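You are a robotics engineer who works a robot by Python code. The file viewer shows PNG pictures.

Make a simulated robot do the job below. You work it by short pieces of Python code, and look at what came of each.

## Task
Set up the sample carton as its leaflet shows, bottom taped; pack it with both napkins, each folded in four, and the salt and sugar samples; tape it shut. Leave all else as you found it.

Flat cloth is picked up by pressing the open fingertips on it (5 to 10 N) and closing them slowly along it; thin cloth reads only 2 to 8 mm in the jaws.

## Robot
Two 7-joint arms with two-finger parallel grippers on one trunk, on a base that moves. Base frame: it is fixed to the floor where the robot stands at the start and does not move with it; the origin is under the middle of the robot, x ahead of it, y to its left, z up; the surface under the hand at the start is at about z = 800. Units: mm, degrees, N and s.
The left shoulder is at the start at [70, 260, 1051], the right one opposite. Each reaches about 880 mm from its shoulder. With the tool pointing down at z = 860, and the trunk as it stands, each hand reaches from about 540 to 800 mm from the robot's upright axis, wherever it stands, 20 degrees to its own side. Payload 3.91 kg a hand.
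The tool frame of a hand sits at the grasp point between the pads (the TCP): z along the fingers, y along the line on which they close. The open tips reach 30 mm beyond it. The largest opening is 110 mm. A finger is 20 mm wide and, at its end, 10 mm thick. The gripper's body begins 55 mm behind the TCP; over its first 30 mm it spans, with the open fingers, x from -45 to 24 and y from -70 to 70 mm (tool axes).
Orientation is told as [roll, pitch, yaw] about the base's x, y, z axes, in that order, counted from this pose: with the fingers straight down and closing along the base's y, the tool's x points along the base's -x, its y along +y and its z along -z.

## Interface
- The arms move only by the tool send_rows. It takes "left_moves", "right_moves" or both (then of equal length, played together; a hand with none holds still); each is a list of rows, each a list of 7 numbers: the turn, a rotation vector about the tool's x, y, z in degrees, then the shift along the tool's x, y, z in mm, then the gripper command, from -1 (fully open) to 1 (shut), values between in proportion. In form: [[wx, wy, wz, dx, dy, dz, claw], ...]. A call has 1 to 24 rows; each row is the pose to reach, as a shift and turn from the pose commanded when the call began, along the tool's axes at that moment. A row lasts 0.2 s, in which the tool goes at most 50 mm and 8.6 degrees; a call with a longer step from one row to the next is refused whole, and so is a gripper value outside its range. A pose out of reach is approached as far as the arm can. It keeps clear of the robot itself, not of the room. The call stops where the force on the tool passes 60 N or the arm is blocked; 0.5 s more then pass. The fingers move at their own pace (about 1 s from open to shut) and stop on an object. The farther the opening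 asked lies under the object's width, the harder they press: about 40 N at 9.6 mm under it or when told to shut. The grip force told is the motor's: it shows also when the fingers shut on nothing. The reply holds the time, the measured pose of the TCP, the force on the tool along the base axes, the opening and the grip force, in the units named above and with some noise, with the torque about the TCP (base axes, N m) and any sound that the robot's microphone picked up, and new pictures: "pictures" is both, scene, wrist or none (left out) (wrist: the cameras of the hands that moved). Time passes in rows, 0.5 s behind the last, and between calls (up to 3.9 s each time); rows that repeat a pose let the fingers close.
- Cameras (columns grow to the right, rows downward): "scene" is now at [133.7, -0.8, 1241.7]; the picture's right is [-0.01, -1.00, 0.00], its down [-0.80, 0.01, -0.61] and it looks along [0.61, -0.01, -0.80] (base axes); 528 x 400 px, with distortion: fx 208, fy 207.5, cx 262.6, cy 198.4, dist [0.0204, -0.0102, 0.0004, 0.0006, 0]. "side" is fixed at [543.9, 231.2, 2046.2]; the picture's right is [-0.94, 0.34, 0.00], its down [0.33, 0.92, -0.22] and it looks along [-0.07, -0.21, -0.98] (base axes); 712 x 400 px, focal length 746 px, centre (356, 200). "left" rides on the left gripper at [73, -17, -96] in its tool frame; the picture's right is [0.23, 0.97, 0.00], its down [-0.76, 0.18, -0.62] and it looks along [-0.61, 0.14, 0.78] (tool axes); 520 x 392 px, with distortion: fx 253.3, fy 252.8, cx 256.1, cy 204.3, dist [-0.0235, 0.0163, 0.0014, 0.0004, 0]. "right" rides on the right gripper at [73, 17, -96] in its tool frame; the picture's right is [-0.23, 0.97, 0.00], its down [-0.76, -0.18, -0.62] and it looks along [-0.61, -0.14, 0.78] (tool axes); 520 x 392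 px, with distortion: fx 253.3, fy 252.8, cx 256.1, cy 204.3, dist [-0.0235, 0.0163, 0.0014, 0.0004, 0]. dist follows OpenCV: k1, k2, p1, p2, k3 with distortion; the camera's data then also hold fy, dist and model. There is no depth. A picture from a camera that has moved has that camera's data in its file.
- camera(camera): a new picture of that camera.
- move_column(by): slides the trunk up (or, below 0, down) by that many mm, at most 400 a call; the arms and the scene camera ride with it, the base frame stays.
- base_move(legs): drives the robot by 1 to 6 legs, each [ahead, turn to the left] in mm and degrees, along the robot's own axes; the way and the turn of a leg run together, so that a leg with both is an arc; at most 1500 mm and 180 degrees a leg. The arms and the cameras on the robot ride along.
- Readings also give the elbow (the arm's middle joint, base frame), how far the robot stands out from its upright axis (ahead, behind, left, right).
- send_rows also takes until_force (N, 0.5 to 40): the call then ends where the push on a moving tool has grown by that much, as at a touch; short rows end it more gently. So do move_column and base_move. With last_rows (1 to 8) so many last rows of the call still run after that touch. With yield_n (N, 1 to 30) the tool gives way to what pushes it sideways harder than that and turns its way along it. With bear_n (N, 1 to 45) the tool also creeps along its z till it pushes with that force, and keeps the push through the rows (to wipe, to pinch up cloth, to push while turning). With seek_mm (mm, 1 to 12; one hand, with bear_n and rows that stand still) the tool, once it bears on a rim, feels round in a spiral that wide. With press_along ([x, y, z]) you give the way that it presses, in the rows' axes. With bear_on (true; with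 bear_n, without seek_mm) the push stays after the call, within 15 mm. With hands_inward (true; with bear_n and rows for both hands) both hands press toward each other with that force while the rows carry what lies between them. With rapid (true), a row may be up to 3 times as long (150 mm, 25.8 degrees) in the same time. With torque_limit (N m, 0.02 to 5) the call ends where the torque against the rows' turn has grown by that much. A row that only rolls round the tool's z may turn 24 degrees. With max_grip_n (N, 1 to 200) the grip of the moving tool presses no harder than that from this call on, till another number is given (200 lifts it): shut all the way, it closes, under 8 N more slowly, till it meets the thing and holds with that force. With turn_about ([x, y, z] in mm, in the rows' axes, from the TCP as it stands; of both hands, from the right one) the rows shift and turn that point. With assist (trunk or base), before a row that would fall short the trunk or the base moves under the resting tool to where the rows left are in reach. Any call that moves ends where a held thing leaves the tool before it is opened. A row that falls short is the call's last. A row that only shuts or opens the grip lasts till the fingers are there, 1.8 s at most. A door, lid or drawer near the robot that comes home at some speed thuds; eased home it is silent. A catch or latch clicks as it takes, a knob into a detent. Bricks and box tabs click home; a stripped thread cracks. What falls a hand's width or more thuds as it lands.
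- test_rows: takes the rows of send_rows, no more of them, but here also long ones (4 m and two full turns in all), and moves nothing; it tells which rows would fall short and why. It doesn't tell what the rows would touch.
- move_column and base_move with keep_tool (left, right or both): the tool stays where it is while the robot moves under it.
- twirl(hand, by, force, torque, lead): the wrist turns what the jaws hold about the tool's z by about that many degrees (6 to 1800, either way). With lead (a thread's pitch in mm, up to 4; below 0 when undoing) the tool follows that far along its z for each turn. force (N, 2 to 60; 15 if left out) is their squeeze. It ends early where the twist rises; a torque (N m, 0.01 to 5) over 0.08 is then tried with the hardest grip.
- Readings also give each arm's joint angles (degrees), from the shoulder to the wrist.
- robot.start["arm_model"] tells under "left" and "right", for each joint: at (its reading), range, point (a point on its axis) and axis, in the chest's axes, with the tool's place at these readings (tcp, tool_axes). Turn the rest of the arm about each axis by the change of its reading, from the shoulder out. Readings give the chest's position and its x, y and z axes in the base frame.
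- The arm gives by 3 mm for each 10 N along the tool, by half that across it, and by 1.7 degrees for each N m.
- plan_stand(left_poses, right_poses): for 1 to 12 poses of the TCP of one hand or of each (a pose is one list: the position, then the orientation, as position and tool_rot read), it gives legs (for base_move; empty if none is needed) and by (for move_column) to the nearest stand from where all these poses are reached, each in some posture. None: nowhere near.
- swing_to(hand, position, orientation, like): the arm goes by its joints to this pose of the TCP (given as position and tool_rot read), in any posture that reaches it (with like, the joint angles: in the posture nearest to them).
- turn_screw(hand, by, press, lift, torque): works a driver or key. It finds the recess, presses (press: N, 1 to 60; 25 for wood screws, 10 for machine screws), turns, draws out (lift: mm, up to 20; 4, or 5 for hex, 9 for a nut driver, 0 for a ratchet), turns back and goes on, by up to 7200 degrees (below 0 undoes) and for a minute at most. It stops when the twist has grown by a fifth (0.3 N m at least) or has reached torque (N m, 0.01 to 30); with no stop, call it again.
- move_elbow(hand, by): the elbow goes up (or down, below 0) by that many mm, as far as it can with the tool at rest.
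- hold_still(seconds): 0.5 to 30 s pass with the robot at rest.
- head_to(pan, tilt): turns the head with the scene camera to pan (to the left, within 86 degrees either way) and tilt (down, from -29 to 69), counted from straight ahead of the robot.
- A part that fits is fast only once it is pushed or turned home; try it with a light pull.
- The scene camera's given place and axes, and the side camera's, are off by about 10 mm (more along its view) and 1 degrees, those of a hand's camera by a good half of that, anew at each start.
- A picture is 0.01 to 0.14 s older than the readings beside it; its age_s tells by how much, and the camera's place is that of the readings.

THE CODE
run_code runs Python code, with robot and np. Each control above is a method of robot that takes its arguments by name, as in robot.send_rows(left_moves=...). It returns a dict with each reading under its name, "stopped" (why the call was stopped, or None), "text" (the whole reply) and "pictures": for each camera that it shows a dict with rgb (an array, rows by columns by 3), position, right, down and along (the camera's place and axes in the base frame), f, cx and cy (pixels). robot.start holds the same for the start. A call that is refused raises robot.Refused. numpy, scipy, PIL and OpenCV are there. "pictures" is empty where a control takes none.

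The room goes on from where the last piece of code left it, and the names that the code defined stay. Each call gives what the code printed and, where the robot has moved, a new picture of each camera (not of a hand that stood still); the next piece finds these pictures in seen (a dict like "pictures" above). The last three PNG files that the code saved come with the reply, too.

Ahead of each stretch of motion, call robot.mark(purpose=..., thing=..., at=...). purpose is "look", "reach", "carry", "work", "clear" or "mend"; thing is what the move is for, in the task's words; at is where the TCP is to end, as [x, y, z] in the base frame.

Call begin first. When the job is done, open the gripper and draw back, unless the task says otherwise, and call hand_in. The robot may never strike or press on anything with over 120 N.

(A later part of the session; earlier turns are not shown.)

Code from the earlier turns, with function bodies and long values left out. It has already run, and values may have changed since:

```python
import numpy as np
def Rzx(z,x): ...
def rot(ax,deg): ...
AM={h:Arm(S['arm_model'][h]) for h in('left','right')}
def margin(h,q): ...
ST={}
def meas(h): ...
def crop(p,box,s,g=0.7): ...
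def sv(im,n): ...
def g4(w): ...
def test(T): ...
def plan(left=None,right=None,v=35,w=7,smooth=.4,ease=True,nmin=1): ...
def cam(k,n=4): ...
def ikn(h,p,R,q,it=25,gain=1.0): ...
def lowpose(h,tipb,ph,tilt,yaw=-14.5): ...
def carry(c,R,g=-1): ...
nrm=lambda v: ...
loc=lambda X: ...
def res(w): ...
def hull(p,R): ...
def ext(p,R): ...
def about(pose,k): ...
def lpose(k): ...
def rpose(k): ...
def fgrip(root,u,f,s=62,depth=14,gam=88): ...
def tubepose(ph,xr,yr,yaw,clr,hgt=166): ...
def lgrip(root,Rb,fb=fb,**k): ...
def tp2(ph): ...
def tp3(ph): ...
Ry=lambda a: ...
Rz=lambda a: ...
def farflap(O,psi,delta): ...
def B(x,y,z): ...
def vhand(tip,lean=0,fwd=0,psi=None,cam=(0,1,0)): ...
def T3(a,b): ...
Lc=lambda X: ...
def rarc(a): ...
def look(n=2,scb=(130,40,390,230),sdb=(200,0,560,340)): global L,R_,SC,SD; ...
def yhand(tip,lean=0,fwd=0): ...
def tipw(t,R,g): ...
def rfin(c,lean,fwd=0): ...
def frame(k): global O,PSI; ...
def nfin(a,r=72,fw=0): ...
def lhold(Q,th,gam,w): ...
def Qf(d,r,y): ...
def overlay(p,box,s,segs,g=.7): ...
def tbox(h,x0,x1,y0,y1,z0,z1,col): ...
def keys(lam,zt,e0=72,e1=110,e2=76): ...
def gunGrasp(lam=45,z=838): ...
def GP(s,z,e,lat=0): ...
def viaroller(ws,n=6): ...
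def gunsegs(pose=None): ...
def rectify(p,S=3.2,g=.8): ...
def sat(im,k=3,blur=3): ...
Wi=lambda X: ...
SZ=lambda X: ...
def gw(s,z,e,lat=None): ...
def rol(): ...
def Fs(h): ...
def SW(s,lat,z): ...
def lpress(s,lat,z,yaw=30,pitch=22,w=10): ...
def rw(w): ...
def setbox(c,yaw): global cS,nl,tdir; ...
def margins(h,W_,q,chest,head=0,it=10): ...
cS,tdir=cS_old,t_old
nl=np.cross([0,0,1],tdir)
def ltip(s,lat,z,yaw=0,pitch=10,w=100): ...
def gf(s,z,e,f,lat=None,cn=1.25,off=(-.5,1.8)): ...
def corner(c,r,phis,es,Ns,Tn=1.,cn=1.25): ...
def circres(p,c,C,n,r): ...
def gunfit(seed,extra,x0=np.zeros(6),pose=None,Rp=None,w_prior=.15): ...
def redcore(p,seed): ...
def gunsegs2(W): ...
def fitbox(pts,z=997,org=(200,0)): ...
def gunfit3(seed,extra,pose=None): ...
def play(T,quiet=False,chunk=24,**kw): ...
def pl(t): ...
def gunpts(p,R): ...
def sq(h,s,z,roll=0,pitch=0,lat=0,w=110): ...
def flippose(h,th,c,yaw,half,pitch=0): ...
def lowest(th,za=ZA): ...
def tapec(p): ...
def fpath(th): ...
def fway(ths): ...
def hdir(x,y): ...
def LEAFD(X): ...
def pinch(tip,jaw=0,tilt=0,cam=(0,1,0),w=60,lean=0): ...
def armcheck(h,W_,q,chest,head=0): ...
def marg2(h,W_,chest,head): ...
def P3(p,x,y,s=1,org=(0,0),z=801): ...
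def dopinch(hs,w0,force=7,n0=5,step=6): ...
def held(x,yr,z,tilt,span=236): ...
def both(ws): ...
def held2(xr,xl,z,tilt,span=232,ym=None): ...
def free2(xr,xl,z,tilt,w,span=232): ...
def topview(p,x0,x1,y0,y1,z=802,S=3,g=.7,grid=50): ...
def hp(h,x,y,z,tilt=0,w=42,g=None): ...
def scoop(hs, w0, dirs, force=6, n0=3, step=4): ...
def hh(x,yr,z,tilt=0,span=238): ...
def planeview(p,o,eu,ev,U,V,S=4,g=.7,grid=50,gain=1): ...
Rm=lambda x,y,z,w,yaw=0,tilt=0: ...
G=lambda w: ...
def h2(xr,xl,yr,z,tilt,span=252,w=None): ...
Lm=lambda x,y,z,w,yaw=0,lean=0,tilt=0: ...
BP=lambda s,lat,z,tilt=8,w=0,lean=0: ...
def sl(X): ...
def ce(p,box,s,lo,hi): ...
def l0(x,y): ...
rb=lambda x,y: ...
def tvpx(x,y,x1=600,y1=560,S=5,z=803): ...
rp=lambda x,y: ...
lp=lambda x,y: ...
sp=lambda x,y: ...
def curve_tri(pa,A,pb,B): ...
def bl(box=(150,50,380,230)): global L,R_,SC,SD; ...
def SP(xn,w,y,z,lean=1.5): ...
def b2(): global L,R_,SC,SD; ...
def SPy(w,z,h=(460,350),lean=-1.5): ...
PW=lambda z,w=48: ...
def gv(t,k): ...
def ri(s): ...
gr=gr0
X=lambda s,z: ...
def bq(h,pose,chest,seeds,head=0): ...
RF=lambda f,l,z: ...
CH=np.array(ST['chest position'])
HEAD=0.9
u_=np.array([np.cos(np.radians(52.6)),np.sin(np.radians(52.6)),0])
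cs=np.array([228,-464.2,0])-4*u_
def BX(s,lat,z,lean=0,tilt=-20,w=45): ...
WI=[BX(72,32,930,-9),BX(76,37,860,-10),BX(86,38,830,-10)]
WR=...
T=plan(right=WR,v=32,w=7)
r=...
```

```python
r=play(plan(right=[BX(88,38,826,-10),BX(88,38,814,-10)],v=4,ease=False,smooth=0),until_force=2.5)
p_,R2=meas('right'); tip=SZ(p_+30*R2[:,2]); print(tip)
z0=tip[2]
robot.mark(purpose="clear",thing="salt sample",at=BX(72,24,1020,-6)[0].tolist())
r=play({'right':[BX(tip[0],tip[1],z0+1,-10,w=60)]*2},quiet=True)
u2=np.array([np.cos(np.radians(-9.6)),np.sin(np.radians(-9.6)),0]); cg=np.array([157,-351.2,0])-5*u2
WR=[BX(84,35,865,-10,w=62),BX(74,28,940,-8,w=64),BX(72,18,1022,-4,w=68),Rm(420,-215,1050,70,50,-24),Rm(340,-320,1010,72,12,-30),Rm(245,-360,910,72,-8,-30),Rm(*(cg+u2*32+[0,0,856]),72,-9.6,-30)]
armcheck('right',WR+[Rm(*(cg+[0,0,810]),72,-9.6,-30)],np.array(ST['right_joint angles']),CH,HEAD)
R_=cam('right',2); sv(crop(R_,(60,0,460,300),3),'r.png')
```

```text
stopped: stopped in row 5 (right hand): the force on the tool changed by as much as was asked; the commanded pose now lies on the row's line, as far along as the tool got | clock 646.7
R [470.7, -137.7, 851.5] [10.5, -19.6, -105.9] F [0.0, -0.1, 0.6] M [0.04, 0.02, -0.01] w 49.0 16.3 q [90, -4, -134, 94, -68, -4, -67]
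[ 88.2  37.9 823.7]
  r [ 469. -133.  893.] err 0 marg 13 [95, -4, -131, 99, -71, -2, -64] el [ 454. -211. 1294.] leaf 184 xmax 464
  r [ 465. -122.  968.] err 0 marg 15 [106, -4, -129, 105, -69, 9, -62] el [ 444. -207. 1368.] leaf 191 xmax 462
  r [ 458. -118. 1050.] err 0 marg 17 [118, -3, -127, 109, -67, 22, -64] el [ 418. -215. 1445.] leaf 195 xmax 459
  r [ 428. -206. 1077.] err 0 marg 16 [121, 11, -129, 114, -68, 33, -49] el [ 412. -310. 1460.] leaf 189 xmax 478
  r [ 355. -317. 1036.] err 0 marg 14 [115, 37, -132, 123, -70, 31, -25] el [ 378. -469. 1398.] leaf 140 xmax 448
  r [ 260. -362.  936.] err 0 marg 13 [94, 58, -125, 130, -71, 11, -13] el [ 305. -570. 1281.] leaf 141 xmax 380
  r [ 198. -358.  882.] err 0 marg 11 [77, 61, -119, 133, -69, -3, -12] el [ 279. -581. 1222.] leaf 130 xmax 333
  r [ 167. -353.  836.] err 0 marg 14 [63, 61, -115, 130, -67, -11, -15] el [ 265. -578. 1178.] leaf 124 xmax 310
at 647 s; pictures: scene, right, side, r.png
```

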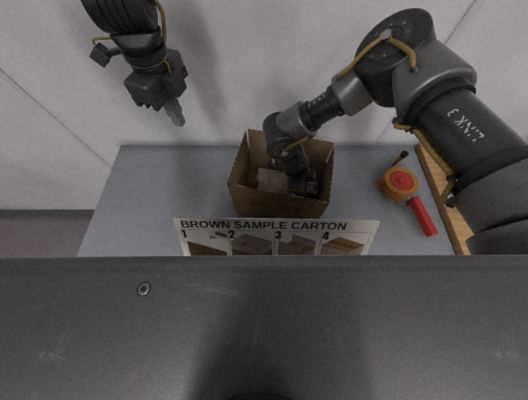

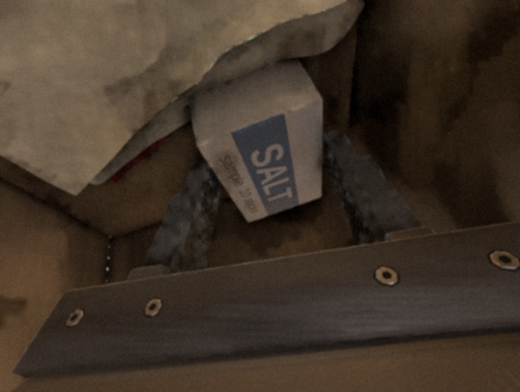

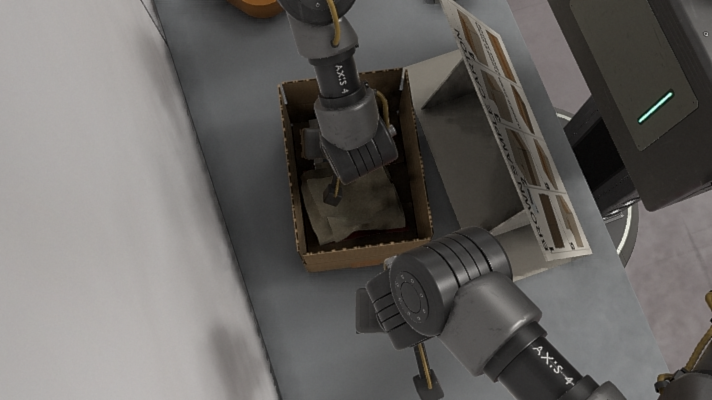

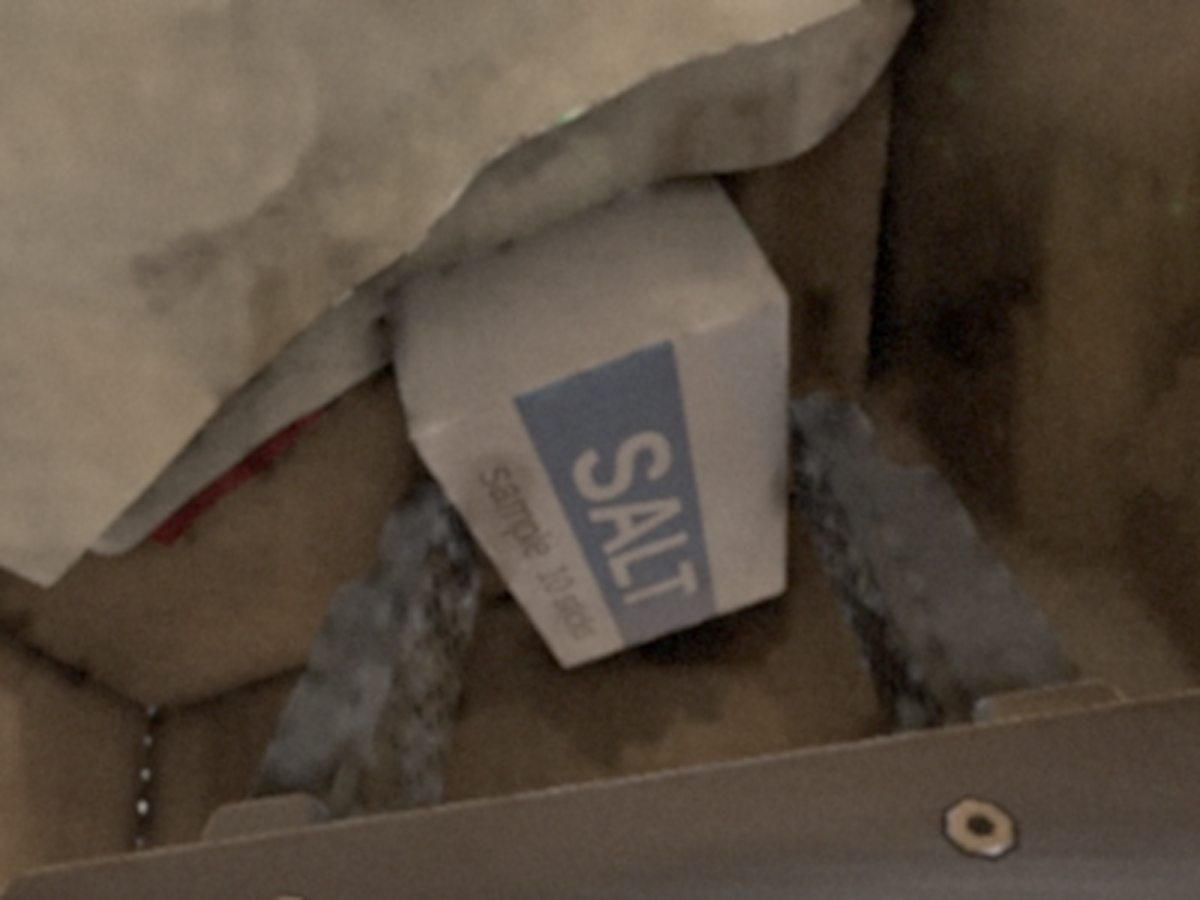

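```python
WG=Rm(*(cg+[0,0,810]),68,-9.6,-30)
T=plan(right=WR,v=34,w=8)
r=test(T)
if 'every row' in r['text']:
    robot.mark(purpose="reach",thing="sugar sample",at=WG[0].tolist())
    r=play(T)
    R_=cam('right',3);SD=cam('side',3)
    sv(topview(R_,80,280,-440,-260,z=828,S=4,grid=20),'a.png'); sv(crop(SD,(250,40,470,290),4),'sd.png')
```

```text
TEST 23 rows: every row is in reach
stopped: None | clock 652.4
R [198.1, -359.1, 881.6] [0.2, -29.9, 170.4] F [0.5, 0.3, 0.7] M [-0.04, 0.01, 0.02] w 71.8 0.1 q [79, 61, -123, 133, -67, -3, -12]
at 652 s; pictures: scene, right, side, a.png, sd.png
```

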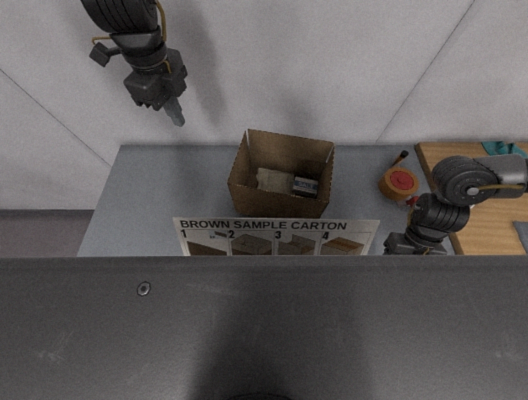

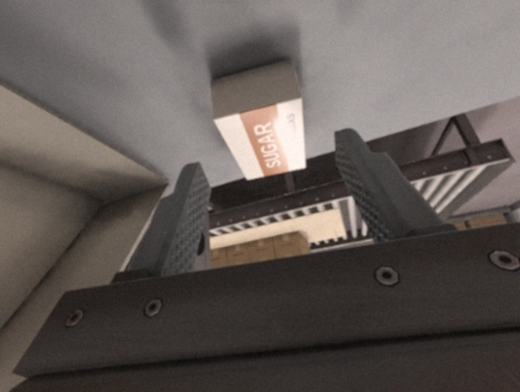

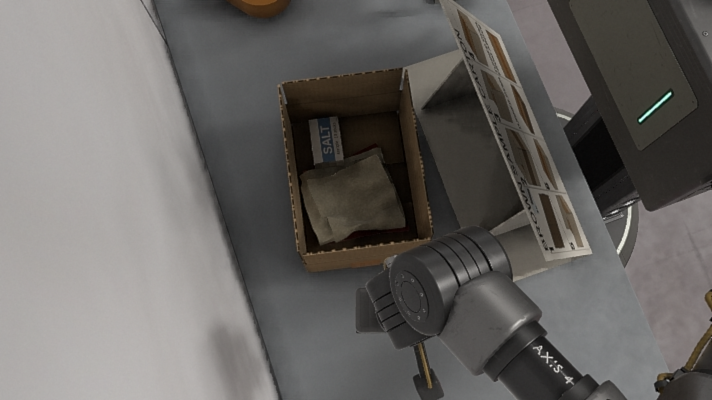

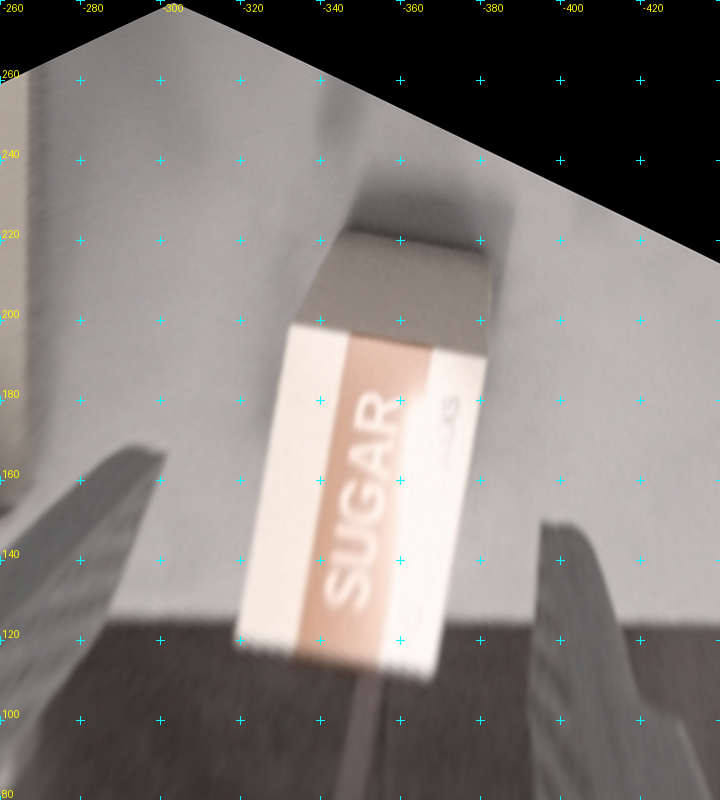

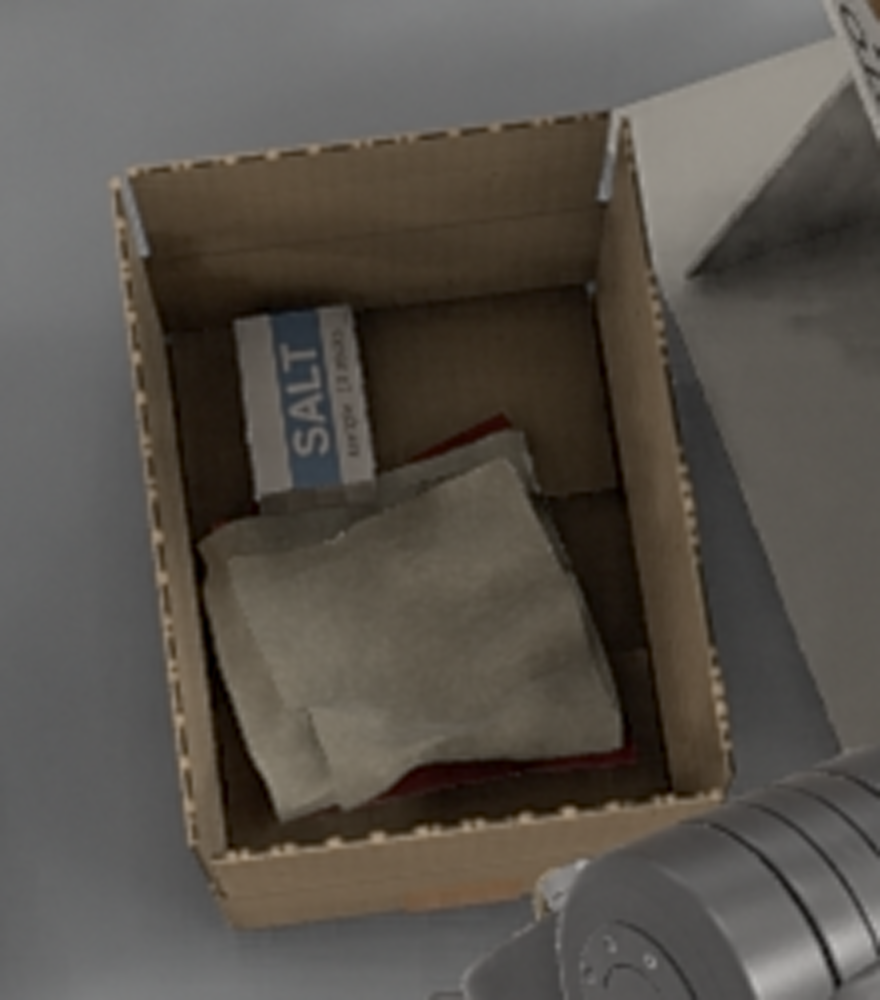

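```python
cg=np.array([156,-350.7,0])-5*u2
WG=Rm(*(cg+[0,0,810]),66,-9.6,-30)
r=play(plan(right=[WG],v=20),quiet=True)
r=play({'right':[Rm(*(cg+[0,0,810]),45,-9.6,-30)]*2})
B3=lambda s,lat,z,lean,w=45: BX(s,lat,z,lean,-30,w)
WR=[Rm(*(cg+u2*28+[0,0,852]),45,-9.6,-30),Rm(250,-358,915,45,-6,-30),Rm(345,-315,1015,45,20,-30),Rm(410,-225,1056,45,58,-30),B3(84,-20,1050,2),B3(70,-24,1010,5),B3(68,-28,930,8),B3(70,-32,862,9),B3(86,-33,838,9)]
armcheck('right',WR,np.array(ST['right_joint angles']),CH,HEAD)
for w_ in WR[-4:]+[B3(89,-33,824,9)]:
    p_,R2=w_[:2]; print([SZ(p_+R2@np.array(v)).round().tolist() for v in[(24,67,-55),(24,-67,-55),(-24,-67,-55),(98,17,-80),(98,17,-115)]])
```

```text
NOTE ['left_mean force: [1.43, 0.64, 0.14]', 'right_mean force: [0.56, 0.3, 0.92]']
stopped: None | clock 654.8
R [165.9, -353.4, 835.8] [0.2, -30.0, 170.4] F [0.6, 0.4, 0.9] M [-0.06, 0.03, 0.03] w 49.0 15.9 q [70, 59, -124, 130, -62, -11, -15]
  r [ 193. -357.  878.] err 0 marg 11 [75, 61, -119, 133, -68, -4, -12] el [ 278. -581. 1217.] leaf 129 xmax 329
  r [ 265. -360.  941.] err 0 marg 13 [96, 57, -126, 130, -71, 12, -14] el [ 313. -563. 1288.] leaf 139 xmax 384
  r [ 359. -310. 1041.] err 0 marg 14 [116, 33, -132, 124, -70, 31, -30] el [ 388. -446. 1408.] leaf 138 xmax 448
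  r [ 418. -212. 1082.] err 0 marg 15 [123, 6, -132, 115, -68, 35, -55] el [ 409. -276. 1470.] leaf 181 xmax 468
  r [ 422. -118. 1076.] err 0 marg 14 [122, -9, -128, 108, -68, 36, -66] el [ 400. -175. 1464.] leaf 175 xmax 447
  r [ 422. -104. 1036.] err 0 marg 12 [115, -11, -129, 103, -69, 35, -68] el [ 416. -163. 1423.] leaf 167 xmax 456
  r [ 420. -101.  956.] err 0 marg 11 [103, -12, -131, 95, -71, 28, -71] el [ 438. -159. 1343.] leaf 174 xmax 462
  r [ 416. -102.  888.] err 0 marg 11 [92, -12, -133, 87, -72, 23, -75] el [ 442. -156. 1277.] leaf 189 xmax 461
  r [ 412. -118.  864.] err 0 marg 11 [89, -10, -134, 87, -73, 19, -76] el [ 444. -169. 1255.] leaf 185 xmax 457
[[7.0, 48.0, 1066.0], [7.0, -85.0, 1077.0], [48.0, -83.0, 1101.0], [-70.0, -3.0, 1055.0], [-87.0, -0.0, 1085.0]]
[[5.0, 47.0, 982.0], [5.0, -86.0, 1000.0], [46.0, -82.0, 1024.0], [-72.0, -5.0, 973.0], [-89.0, -0.0, 1004.0]]
[[7.0, 44.0, 912.0], [7.0, -88.0, 933.0], [48.0, -85.0, 957.0], [-70.0, -8.0, 905.0], [-87.0, -3.0, 935.0]]
[[23.0, 43.0, 888.0], [23.0, -90.0, 909.0], [64.0, -86.0, 933.0], [-54.0, -9.0, 881.0], [-71.0, -4.0, 911.0]]
[[26.0, 43.0, 874.0], [26.0, -90.0, 895.0], [67.0, -86.0, 919.0], [-51.0, -9.0, 867.0], [-68.0, -4.0, 897.0]]
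at 655 s; pictures: scene, right, side
```

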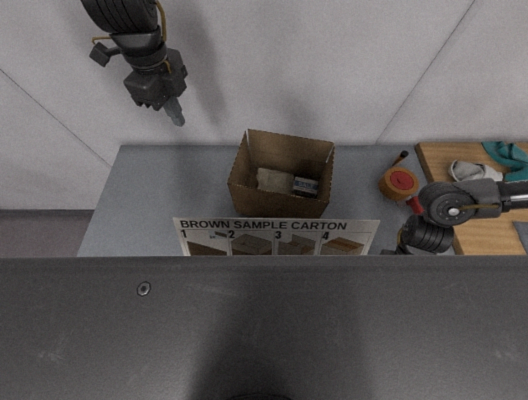

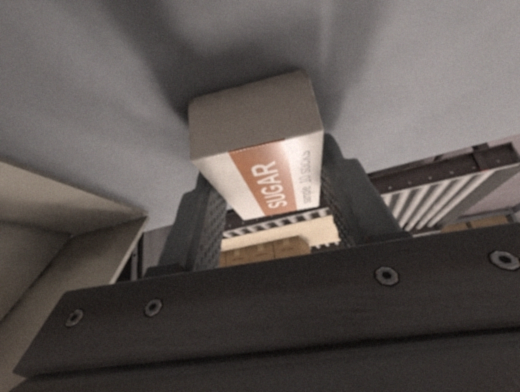

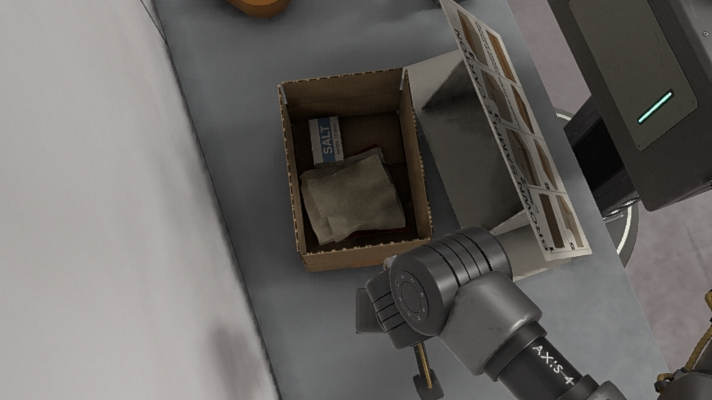

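```python
WR=[Rm(*(cg+u2*28+[0,0,852]),45,-9.6,-30),Rm(250,-358,915,45,-6,-30),Rm(345,-315,1018,45,20,-30),Rm(412,-222,1060,45,58,-30),B3(84,-16,1054,2),B3(70,-20,1012,5),B3(68,-25,930,8),B3(66,-28,858,9),B3(85,-29,836,9)]
T=plan(right=WR,v=32,w=8)
r=test(T)
if 'every row' in r['text']:
    robot.mark(purpose="carry",thing="sugar sample",at=B3(89,-30,824,9)[0].tolist())
    r=play(T)
    R_=cam('right',3);SD=cam('side',3)
    sv(crop(SD,(250,40,470,290),4),'sd.png'); sv(crop(R_,(60,0,460,300),3),'r.png')
```

```text
TEST 26 rows: every row is in reach
stopped: None | clock 661.1
R [415.5, -117.7, 861.0] [-10.2, -29.6, -97.3] F [0.2, 0.5, 0.8] M [0.02, -0.02, 0.01] w 49.0 16.1 q [89, -11, -135, 86, -72, 20, -76]
at 661 s; pictures: scene, right, side, sd.png, r.png
```

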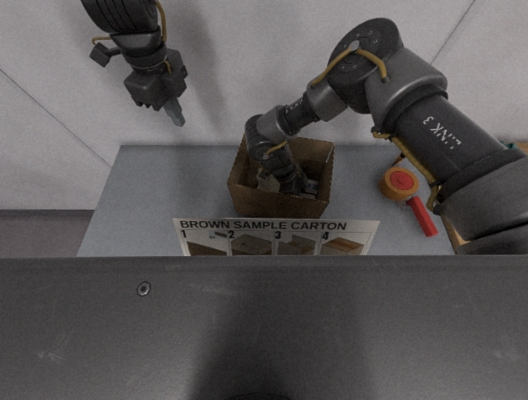

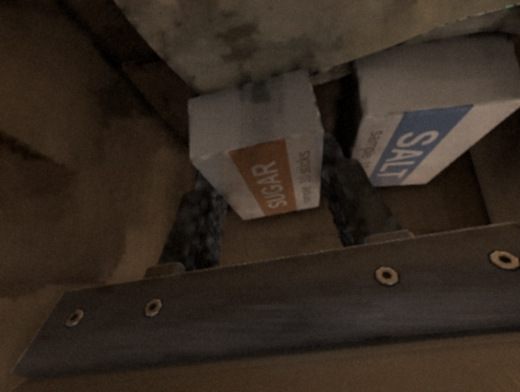

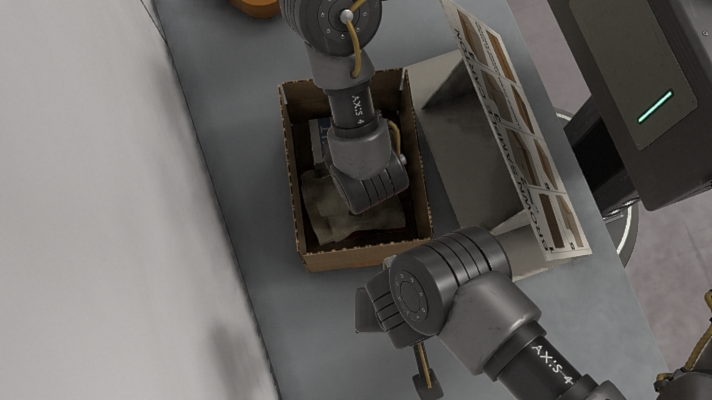

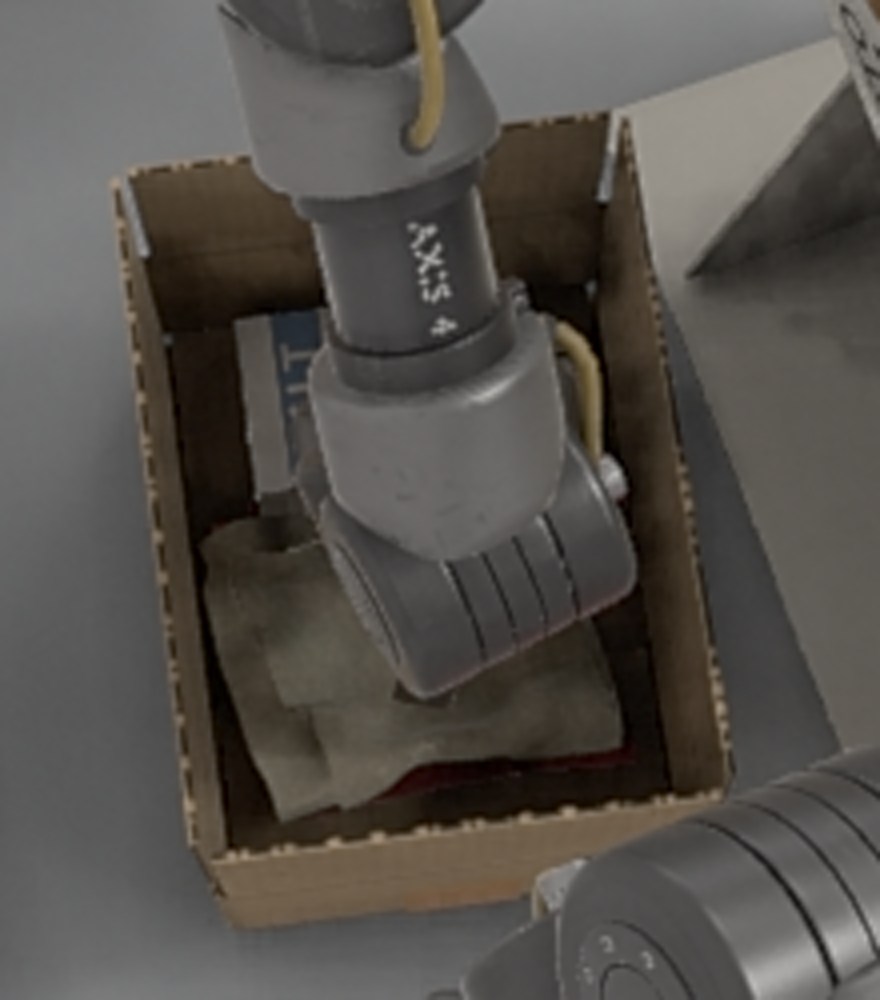

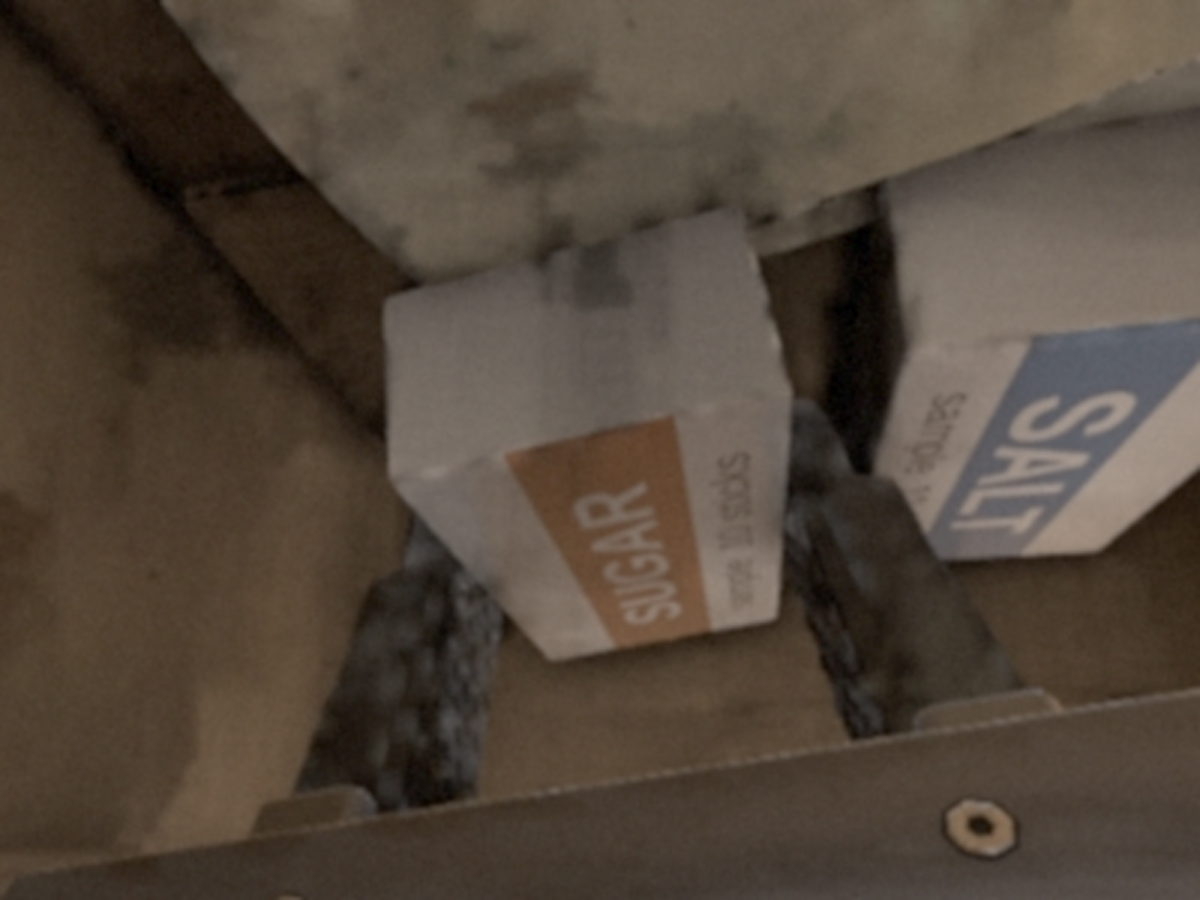

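```python
r=play(plan(right=[B3(89,-31,829,9),B3(89,-31,815,9)],v=4,ease=False,smooth=0),until_force=2.5)
p_,R2=meas('right'); tip=SZ(p_+30*R2[:,2]); print(tip)
robot.mark(purpose="clear",thing="sugar sample",at=B3(70,-20,1012,5)[0].tolist())
r=play({'right':[B3(tip[0],tip[1],tip[2]+.5,9,w=58)]*2})
R_=cam('right',2); sv(crop(R_,(60,0,460,300),3),'r.png')
```

```text
stopped: stopped in row 5 (right hand): the force on the tool changed by as much as was asked; the commanded pose now lies on the row's line, as far along as the tool got | clock 662.7
R [412.7, -121.0, 850.3] [-10.3, -29.6, -97.3] F [0.2, 0.2, 1.3] M [0.06, 0.01, -0.01] w 49.0 15.9 q [88, -11, -135, 86, -71, 19, -76]
[ 89.  -31.2 824.6]
stopped: None | clock 663.2
R [412.9, -120.9, 850.0] [-10.3, -29.6, -97.3] F [0.4, 0.1, 0.8] M [0.04, 0.01, -0.01] w 57.9 0.1 q [88, -11, -136, 85, -71, 19, -76]
at 663 s; pictures: scene, right, side, r.png
```

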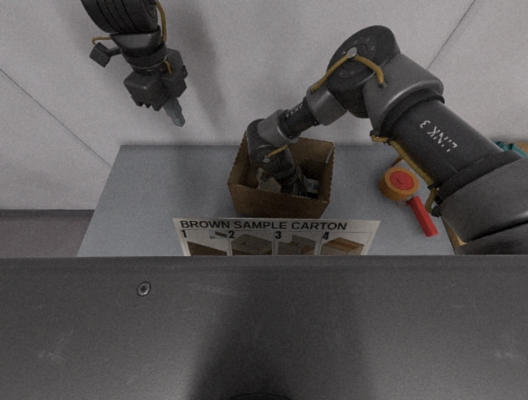

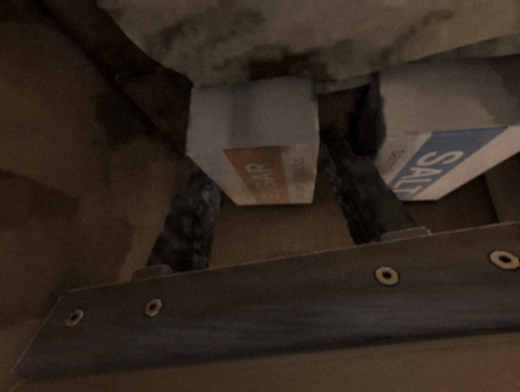

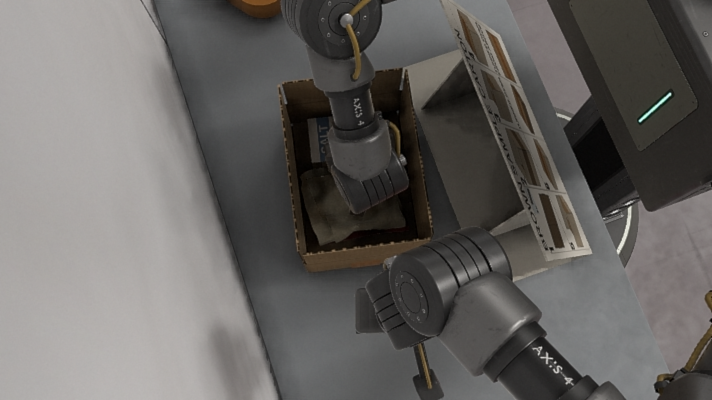

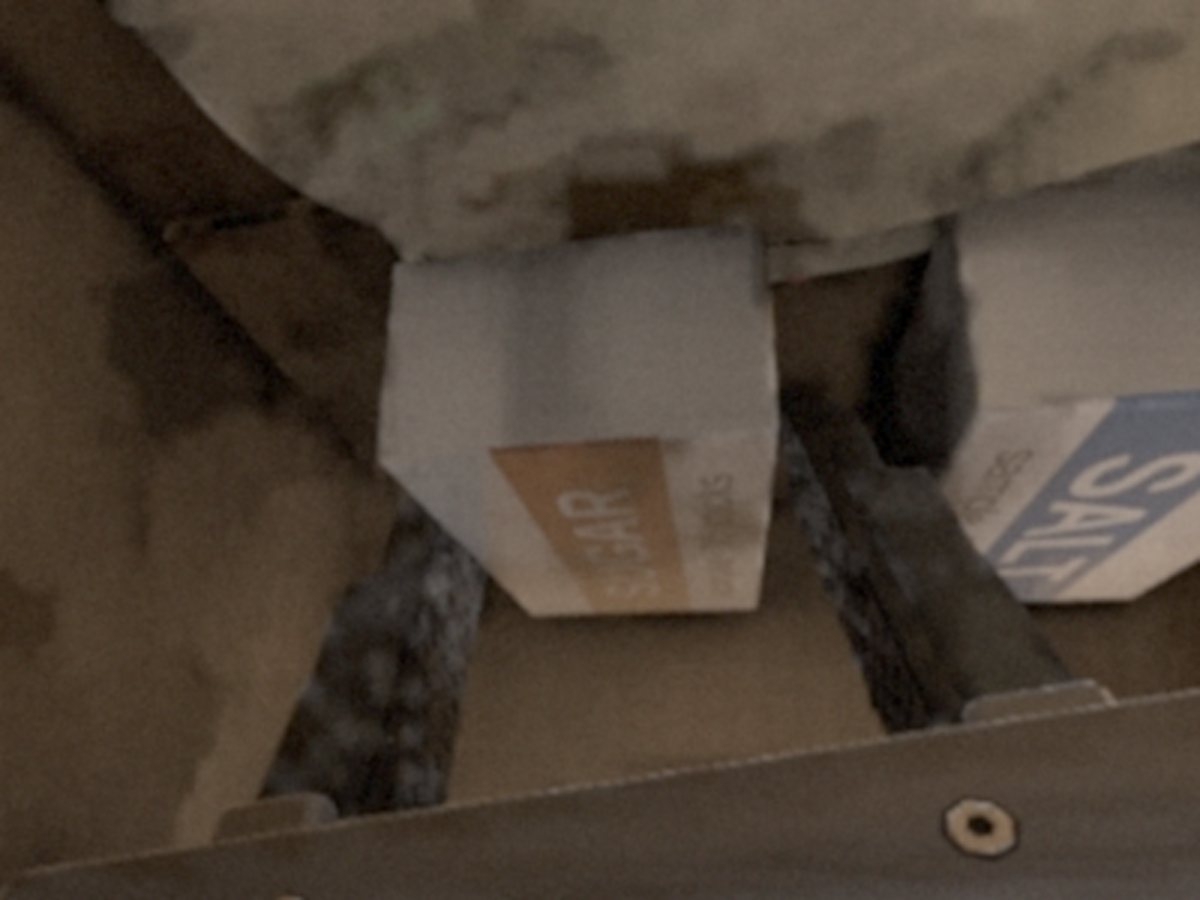

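```python
def wof(g): return (1-g)/2*110
def sdbox(P_,lo,hi):
    lo=np.array(lo,float);hi=np.array(hi,float); c_=(lo+hi)/2; d_=np.abs(P_-c_)-(hi-lo)/2
    return np.linalg.norm(np.maximum(d_,0),axis=1)+np.minimum(d_.max(1),0)
def sdcap(P_,a,b,r):
    a=np.array(a,float);b=np.array(b,float); t=np.clip((P_-a)@(b-a)/max((b-a)@(b-a),1e-9),0,1); return np.linalg.norm(P_-a-t[:,None]*(b-a),axis=1)-r
def hboxes(h,w):
    cy=17 if h=='right' else -17
    return [((-10,w/2,-55),(10,w/2+15,16)),((-10,-w/2-15,-55),(10,-w/2,16)),((-10,w/2,16),(10,w/2+10,30)),((-10,-w/2-10,16),(10,-w/2,30)),((-24,-68,-115),(24,68,-55)),((-45,-22,-100),(-24,22,-55))],[((78,cy,-100),(78,cy,-100),23),((30,cy/2,-130),(78,cy,-105),10),((0,0,-115),(0,0,-190),45),((0,0,-190),(0,0,-190),57)]
def armpts(h,q): return AM[h].fk(q)[2]@rot([0,0,1],HEAD).T+CH
def sdarm(P_,h,pose,q=None):
    p,R=pose[:2]; Q=(P_-p)@R; bx_,cp=hboxes(h,wof(pose[2])); D=[sdbox(Q,*b) for b in bx_]+[sdcap(Q,*c_) for c_ in cp]
    if q is not None:
        J=armpts(h,q); D+=[sdcap(P_,J[3],J[5],52),sdcap(P_,J[1],J[3],68)]
    return np.min(D,0)
SPH=np.array([v/np.linalg.norm(v) for v in np.random.RandomState(0).randn(40,3)])
def surf(h,pose,q=None,fingers=True):
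    p,R=pose[:2]; bx_,cp=hboxes(h,wof(pose[2])); out=[]
    for lo,hi in (bx_ if fingers else bx_[4:]):
        ax=[np.linspace(l,u,max(2,int((u-l)/16)+1)) for l,u in zip(lo,hi)]; out.append(np.stack(np.meshgrid(*ax),-1).reshape(-1,3))
    for a,b,r_ in cp:
        for c_ in np.linspace(a,b,3): out.append(c_+r_*SPH)
    P_=p+np.vstack(out)@R.T
    if q is not None:
        J=armpts(h,q); P_=np.vstack([P_]+[c_+52*SPH for c_ in np.linspace(J[3],J[5],9)]+[c_+68*SPH for c_ in np.linspace(J[1],J[3],5)[2:]])
    return P_
def leafd(P_):
    a=np.array([110,800.]); b=np.array([268,1062.]); Z=P_[:,[0,2]]; t=np.clip((Z-a)@(b-a)/((b-a)@(b-a)),0,1); d_=np.linalg.norm(Z-a-t[:,None]*(b-a),axis=1)
    return np.hypot(d_,np.maximum(0,np.maximum(P_[:,1]-184,-237-P_[:,1]))).min()
_th=np.linspace(0,2*np.pi,25)[:-1]
_pl=np.array([[416.5,-460.7],[423.4,-513.1],[601.6,-512.5],[605.2,-496.5],[515.8,-444.2],[416.5,-460.7]])
GUN=np.array([[603+13*np.cos(t),-501+13*np.sin(t),z] for t in _th[::2] for z in(800,828,857)]+[[493+54*np.cos(t),-459+54*np.sin(t),z] for t in _th for z in(800,830,860)]+[[*v,z] for a,b in zip(_pl[:-1],_pl[1:]) for v in np.linspace(a,b,10) for z in (800,830,857)]+[[x,y,z] for x in np.linspace(295,430,8) for y in(-530,-495) for z in(815,850)])
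def gunP(pose): return pose[0]+(GUN-gr[0])@(pose[1]@gr[1].T).T
def LH(s,lat,z,psi,th,w,up=True):
    d_=np.cos(np.radians(psi))*tdir+np.sin(np.radians(psi))*nl; zt=np.cos(np.radians(th))*d_+np.array([0,0,-np.sin(np.radians(th))])
    R=Rzx(zt,[0,0,1] if up else [0,0,-1]); return SW(s,lat,z)-R@[-10 if up else 10,0,30],R,g4(w)
def ikq(h,pose,q,it=12):
    Rc=rot([0,0,1],HEAD); q,e=ikn(h,Rc.T@(pose[0]-CH),Rc.T@pose[1],np.array(q,float),it=it); return q,(margin(h,q) if e<1 else -e)
LAT=-2.5
qg=np.array([112,-16,-129,53,-38,89,16.]); GS=[]
for (s_,z_,e_) in [(-148,855,112),(-148,895,112),(-130,919,108),(-90,919,104),(-60,919,100),(-30,919,96),(20,919,88),(70,919,80),(130,919,72),(153,885,68),(146,845,66),(146,845,86)]:
    w_=gw(s_,z_,e_); qg,m_=ikq('right',w_,qg); GS.append((s_,w_,qg.copy(),np.vstack([gunP(w_),surf('right',w_,qg)])))
    print((s_,z_,e_),round(m_),qg.round().astype(int).tolist(),'xmax',GS[-1][3][:,0].max().round(),'leaf',round(leafd(GS[-1][3])))
```

```text
(-148, 855, 112) 7 [102, -16, -134, 54, -27, 80, 23] xmax 675.0 leaf 185
(-148, 895, 112) 9 [106, -14, -133, 56, -26, 82, 26] xmax 675.0 leaf 187
(-130, 919, 108) 15 [108, -8, -123, 63, -45, 77, 9] xmax 667.0 leaf 181
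(-90, 919, 104) 27 [107, 4, -115, 75, -54, 68, 2] xmax 654.0 leaf 170
(-60, 919, 100) 29 [105, 13, -112, 84, -55, 63, 0] xmax 642.0 leaf 162
(-30, 919, 96) 28 [104, 21, -109, 91, -56, 60, -4] xmax 631.0 leaf 153
(20, 919, 88) 27 [102, 35, -108, 99, -57, 58, -14] xmax 612.0 leaf 137
(70, 919, 80) 25 [102, 46, -112, 101, -59, 60, -29] xmax 593.0 leaf 121
(130, 919, 72) 19 [104, 54, -121, 98, -65, 66, -51] xmax 572.0 leaf 113
(153, 885, 68) 18 [100, 54, -127, 92, -66, 68, -65] xmax 564.0 leaf 114
(146, 845, 66) 19 [92, 52, -124, 87, -65, 67, -70] xmax 564.0 leaf 126
(146, 845, 86) 20 [100, 47, -120, 97, -64, 57, -40] xmax 583.0 leaf 121
at 663 s; pictures: none, as the robot has not moved
```

```python
lseeds={True:[[90,0,-115,90,-50,10,-80],[70,30,-100,100,-10,20,-100],[100,-10,-110,110,-60,0,-40]],False:[[81,43,-108,135,-16,-23,79],[90,0,-115,110,-50,-10,130],[70,20,-100,110,-10,10,80]]}
def evalL(pose,up,lab=''):
    res=[]
    for sd_ in lseeds[up]:
        q_,m_=ikq('left',pose,sd_,20); res.append((m_,q_))
    m_,q_=max(res,key=lambda a:a[0]); P_=surf('left',pose,q_); Pb=surf('left',pose,q_,False); Z=(Pb-cS)@np.stack([tdir,nl,[0,0,1]],1); over=(abs(Z[:,0])<140)&(abs(Z[:,1])<104)
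    print(lab,'m',round(m_),q_.round().astype(int).tolist(),'el',armpts('left',q_)[3].round(),'leaf',round(leafd(P_)),'top',round(Z[over,2].min()-905),'gun',[round(sdarm(g[3],'left',pose,q_).min()) for g in GS[:9]])
    return q_
for up in (True,False):
    for psi,th,w in [(25,40,40),(35,42,40),(35,55,44),(45,50,50),(55,55,64),(55,65,64)]:
        evalL(LH(80,0,905,psi,th,w,up),up,f'{up} {psi} {th}')
print()
for up in (True,False):
    for s_,psi,th in [(80,25,40),(80,35,55),(60,45,65),(60,70,72),(0,20,40),(0,30,55),(-40,25,45)]:
        evalL(LH(s_,-72,905,psi,th,12,up),up,f'side {up} {s_} {psi} {th}')
```

```text
True 25 40 m 37 [58, 14, -85, 105, -37, -29, -108] el [ 387.  322. 1085.] leaf 76 top 28 gun [10, 4, -4, -20, -26, -28, -30, -15, 17]
True 35 42 m 35 [56, 12, -84, 108, -40, -41, -99] el [ 382.  309. 1074.] leaf 58 top 31 gun [29, 25, 19, 4, -7, -23, -21, -16, 16]
True 35 55 m 26 [72, 3, -94, 103, -53, -33, -74] el [ 431.  251. 1165.] leaf 72 top 50 gun [8, 8, -5, -12, -21, -30, -30, -26, 13]
True 45 50 m 27 [67, 4, -92, 107, -53, -46, -68] el [ 419.  257. 1135.] leaf 43 top 43 gun [29, 20, 13, 13, 3, -15, -15, -12, 9]
True 55 55 m 19 [77, -4, -101, 105, -60, -44, -41] el [ 435.  203. 1194.] leaf 38 top 50 gun [12, 12, 15, 11, 5, -17, -15, -15, 2]
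True 55 65 m 13 [84, -10, -105, 98, -63, -29, -35] el [ 437.  168. 1239.] leaf 70 top 62 gun [6, -2, -2, -1, 0, -15, -20, -26, 1]
False 25 40 m 37 [54, 14, -79, 105, -42, -30, 69] el [ 374.  320. 1066.] leaf 68 top 9 gun [11, 7, -2, -20, -26, -28, -30, -8, 17]
False 35 42 m 35 [53, 12, -79, 108, -43, -42, 79] el [ 372.  307. 1059.] leaf 54 top 14 gun [31, 27, 20, 4, -7, -23, -21, -9, 16]
False 35 55 m 26 [71, 3, -93, 103, -54, -34, 105] el [ 429.  251. 1159.] leaf 76 top 46 gun [9, 9, -5, -12, -21, -30, -30, -26, 13]
False 45 50 m 27 [65, 4, -90, 107, -54, -47, 110] el [ 415.  258. 1125.] leaf 48 top 35 gun [31, 21, 15, 14, 3, -15, -15, -12, 9]
False 55 55 m 19 [74, -4, -98, 104, -63, -46, 137] el [ 431.  207. 1178.] leaf 41 top 54 gun [16, 16, 14, 9, 5, -17, -15, -15, 2]
False 55 65 m 14 [82, -9, -102, 97, -66, -30, 143] el [ 436.  172. 1224.] leaf 66 top 66 gun [3, -1, -1, 0, -2, -15, -20, -26, 1]

side True 80 25 40 m 26 [50, 16, -82, 118, -41, -40, -107] el [ 356.  336. 1047.] leaf 12 top 28 gun [68, 66, 62, 33, 16, 2, 1, 21, 39]
side True 80 35 55 m 25 [74, 2, -100, 116, -56, -42, -59] el [ 433.  241. 1172.] leaf 10 top 50 gun [38, 39, 31, 36, 27, 8, 5, 12, 31]
side True 60 45 65 m 16 [85, -7, -108, 114, -62, -33, -33] el [ 442.  188. 1244.] leaf 22 top 71 gun [27, 13, 23, 38, 22, 1, -11, 1, 27]
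side True 60 70 72 m 6 [91, -17, -112, 108, -69, -23, 1] el [ 426.  124. 1281.] leaf 28 top 77 gun [48, 24, 13, 24, 32, 11, -10, -2, 31]
side True 0 20 40 m 23 [52, 29, -80, 121, -42, -27, -113] el [ 342.  416. 1073.] leaf 39 top 28 gun [20, 19, 10, -4, -3, -4, 20, 55, 112]
side True 0 30 55 m 21 [72, 17, -97, 123, -53, -36, -75] el [ 420.  342. 1164.] leaf 29 top 50 gun [40, 39, 25, 1, 0, -4, 7, 32, 103]
side True -40 25 45 m 20 [55, 32, -82, 124, -46, -30, -104] el [ 346.  436. 1096.] leaf 38 top 35 gun [11, 10, 1, -1, -1, 16, 35, 92, 147]
side False 80 25 40 m 26 [48, 16, -79, 118, -44, -40, 73] el [ 349.  334. 1039.] leaf 13 top 44 gun [69, 68, 62, 33, 16, 2, 1, 21, 39]
side False 80 35 55 m 25 [73, 2, -99, 116, -57, -42, 121] el [ 431.  241. 1167.] leaf 8 top 62 gun [39, 40, 31, 36, 27, 8, 5, 18, 38]
side False 60 45 65 m 17 [84, -6, -106, 114, -64, -33, 146] el [ 441.  190. 1235.] leaf 21 top 71 gun [25, 14, 24, 39, 22, 1, 1, 17, 52]
side False 60 70 72 m -15 [79, -11, -99, 105, -81, -28, 169] el [ 430.  157. 1212.] leaf 11 top 77 gun [11, -5, 13, 24, 27, 12, 12, 11, 34]
side False 0 20 40 m 23 [50, 29, -77, 121, -44, -27, 67] el [ 336.  414. 1065.] leaf 37 top 44 gun [20, 19, 10, -4, -3, -4, 21, 55, 112]
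side False 0 30 55 m 21 [71, 17, -97, 123, -53, -37, 105] el [ 419.  343. 1161.] leaf 35 top 62 gun [40, 39, 25, 1, 0, -4, 19, 54, 106]
side False -40 25 45 m 20 [55, 32, -81, 124, -46, -30, 76] el [ 345.  436. 1094.] leaf 40 top 50 gun [11, 10, 1, -1, -1, 16, 47, 92, 147]
at 663 s; pictures: none, as the robot has not moved
```

```python
Z3=np.array([0,0,1.])
def Rr_(th,psi=0):   # right hand points to -s, camera up; psi>0: points toward -lat
    d_=-np.cos(np.radians(psi))*tdir-np.sin(np.radians(psi))*nl; return Rzx(np.cos(np.radians(th))*d_-np.sin(np.radians(th))*Z3,Z3)
def onflap(out,hinge,along,phi,r_,R,w=0,side=0,gap=0):
    # out: outward unit vector of the flap; hinge: point on hinge; finger side: 0 both shut, +-1 that finger along tool y
    a=np.radians(phi); u=-np.sin(a)*out+np.cos(a)*Z3; n=np.cos(a)*out+np.sin(a)*Z3
    sup=10*abs(n@R[:,0])+(10 if side==0 else 5)*abs(n@R[:,1])
    tipc=hinge+along+r_*u+(2.5+sup+gap)*n-side*(w/2+5)*R[:,1]
    return tipc-30*R[:,2],R,(g4(w) if w else 1)
LA=-14
def RA(phi,r_,gap=0,th=35): return onflap(tdir,SW(131,LA,899),0,phi,r_,Rr_(th),gap=gap)
def LAf(phi,gap=0,tl=8):
    a=np.radians(phi); return pinch(SW(-131+77*np.sin(a)-(2.5+gap)*np.cos(a)+54,LA,899+77*np.cos(a)+(2.5+gap)*np.sin(a)+1.5),jaw=-12.3,tilt=tl,cam=(1,0,0),w=108)
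def LAh(z,tl=8): return pinch(SW(0,LA,z),jaw=-12.3,tilt=tl,cam=(1,0,0),w=108)
def RB(phi,r_=76,gap=0,s=100,psi=12): return onflap(nl,SW(s,96,902),0,phi,r_,Rr_(38,psi),gap=gap)
def LC(phi,psi,gap=0,th=48,w=50,s=100,r_=75):
    R=LH(0,0,0,psi,th,w,False)[1]; side=-np.sign(R[:,1]@nl); return onflap(-nl,SW(s,-96,902),0,phi,r_,R,w,side,gap)
def pair(WL,WR,ql,qr):
    for a,b in zip(WL,WR):
        ql,ml=ikq('left',a,ql); qr,mr=ikq('right',b,qr); PL=surf('left',a,ql); PR=surf('right',b,qr)
        print('L',SZ(a[0]+30*a[1][:,2]).round(),round(ml),ql.round().astype(int).tolist(),'leaf',round(leafd(PL)),'| R',SZ(b[0]+30*b[1][:,2]).round(),round(mr),qr.round().astype(int).tolist(),'leaf',round(leafd(PR)),'| gap',round(min(sdarm(PL,'right',b,qr).min(),sdarm(PR,'left',a,ql).min())))
    return ql,qr
ql=np.array(ST['left_joint angles']); qr=np.array(ST['right_joint angles'])
WL=[LAf(0,8),LAf(20),LAf(40),LAf(58),LAf(75),LAf(90),LAh(864),LAh(903),LAh(903),LAh(903),LAh(903),LAh(903)]
WR=[RA(0,75,8),RA(24,72),RA(52,64),RA(74,56),RA(82,50),RA(60,20,50),RB(60,50,30,165),RB(0,76,10,165),RB(0,76,6),RB(30),RB(60),RB(90)]
ql,qr=pair(WL,WR,ql,qr)
WL=[LAh(1015),LC(0,12,10),LC(30,18),LC(60,32),LC(90,45)]; WR=[RB(90,60,0,108)]*5
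ql,qr=pair(WL,WR,ql,qr)
```

```text
L [-88. -14. 978.] 22 [107, 2, -116, 112, -62, -1, 4] leaf 130 | R [147. -14. 974.] 16 [44, 69, -65, 128, -35, 4, -122] leaf 62 | gap 160
L [-53. -14. 974.] 20 [106, -3, -115, 109, -62, -1, 7] leaf 122 | R [106. -14. 967.] 16 [45, 62, -65, 128, -37, -2, -119] leaf 62 | gap 85
L [-29. -14. 961.] 17 [104, -6, -114, 106, -63, -1, 7] leaf 116 | R [ 84. -14. 943.] 19 [44, 58, -68, 125, -36, -5, -122] leaf 69 | gap 44
L [-13. -14. 943.] 15 [100, -8, -113, 103, -65, -3, 7] leaf 110 | R [ 80. -14. 923.] 22 [45, 57, -72, 122, -32, -5, -125] leaf 77 | gap 25
L [ -3. -14. 923.] 13 [97, -10, -114, 100, -65, -5, 6] leaf 109 | R [ 83. -14. 916.] 23 [45, 58, -74, 121, -31, -4, -126] leaf 80 | gap 16
L [ -0. -14. 903.] 13 [94, -10, -114, 98, -65, -7, 4] leaf 103 | R [142. -14. 958.] 18 [42, 68, -64, 126, -35, 3, -124] leaf 64 | gap 67
L [ -0. -14. 864.] 13 [88, -10, -115, 94, -66, -12, 0] leaf 90 | R [165.  74. 965.] 39 [73, 61, -90, 103, -41, 27, -133] leaf 165 | gap 115
L [ -0. -14. 903.] 13 [94, -10, -114, 98, -66, -7, 4] leaf 103 | R [165. 120. 978.] 38 [79, 57, -96, 93, -41, 34, -134] leaf 208 | gap 145
L [ -0. -14. 903.] 13 [94, -10, -114, 98, -66, -7, 4] leaf 103 | R [100. 116. 978.] 44 [78, 51, -93, 95, -39, 27, -128] leaf 194 | gap 110
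L [ -0. -14. 903.] 13 [94, -10, -114, 98, -66, -7, 4] leaf 103 | R [100.  70. 975.] 39 [72, 54, -87, 105, -41, 20, -127] leaf 166 | gap 68
L [ -0. -14. 903.] 13 [94, -10, -114, 98, -66, -7, 4] leaf 103 | R [100.  37. 952.] 34 [66, 56, -84, 110, -40, 15, -128] leaf 134 | gap 46
L [ -0. -14. 903.] 13 [94, -10, -114, 98, -66, -7, 4] leaf 103 | R [100.  20. 912.] 35 [61, 55, -86, 109, -36, 13, -131] leaf 125 | gap 31
L [  -0.  -14. 1015.] 14 [112, -9, -111, 105, -62, 7, 10] leaf 118 | R [108.  36. 912.] 38 [63, 55, -88, 106, -36, 16, -132] leaf 140 | gap 92
L [ 94. -86. 977.] 23 [76, 9, -92, 121, -50, -24, 95] leaf 16 | R [108.  36. 912.] 38 [63, 55, -88, 106, -36, 16, -132] leaf 140 | gap 85
L [ 91. -37. 971.] 30 [75, 9, -91, 114, -49, -24, 94] leaf 53 | R [108.  36. 912.] 38 [63, 55, -88, 106, -36, 16, -132] leaf 140 | gap 61
L [ 84. -10. 947.] 31 [70, 8, -90, 112, -51, -36, 101] leaf 61 | R [108.  36. 912.] 38 [63, 55, -88, 106, -36, 16, -132] leaf 140 | gap 44
L [ 79.   0. 911.] 30 [62, 7, -88, 109, -53, -50, 106] leaf 38 | R [108.  36. 912.] 38 [63, 55, -88, 106, -36, 16, -132] leaf 140 | gap 37
at 663 s; pictures: none, as the robot has not moved
```

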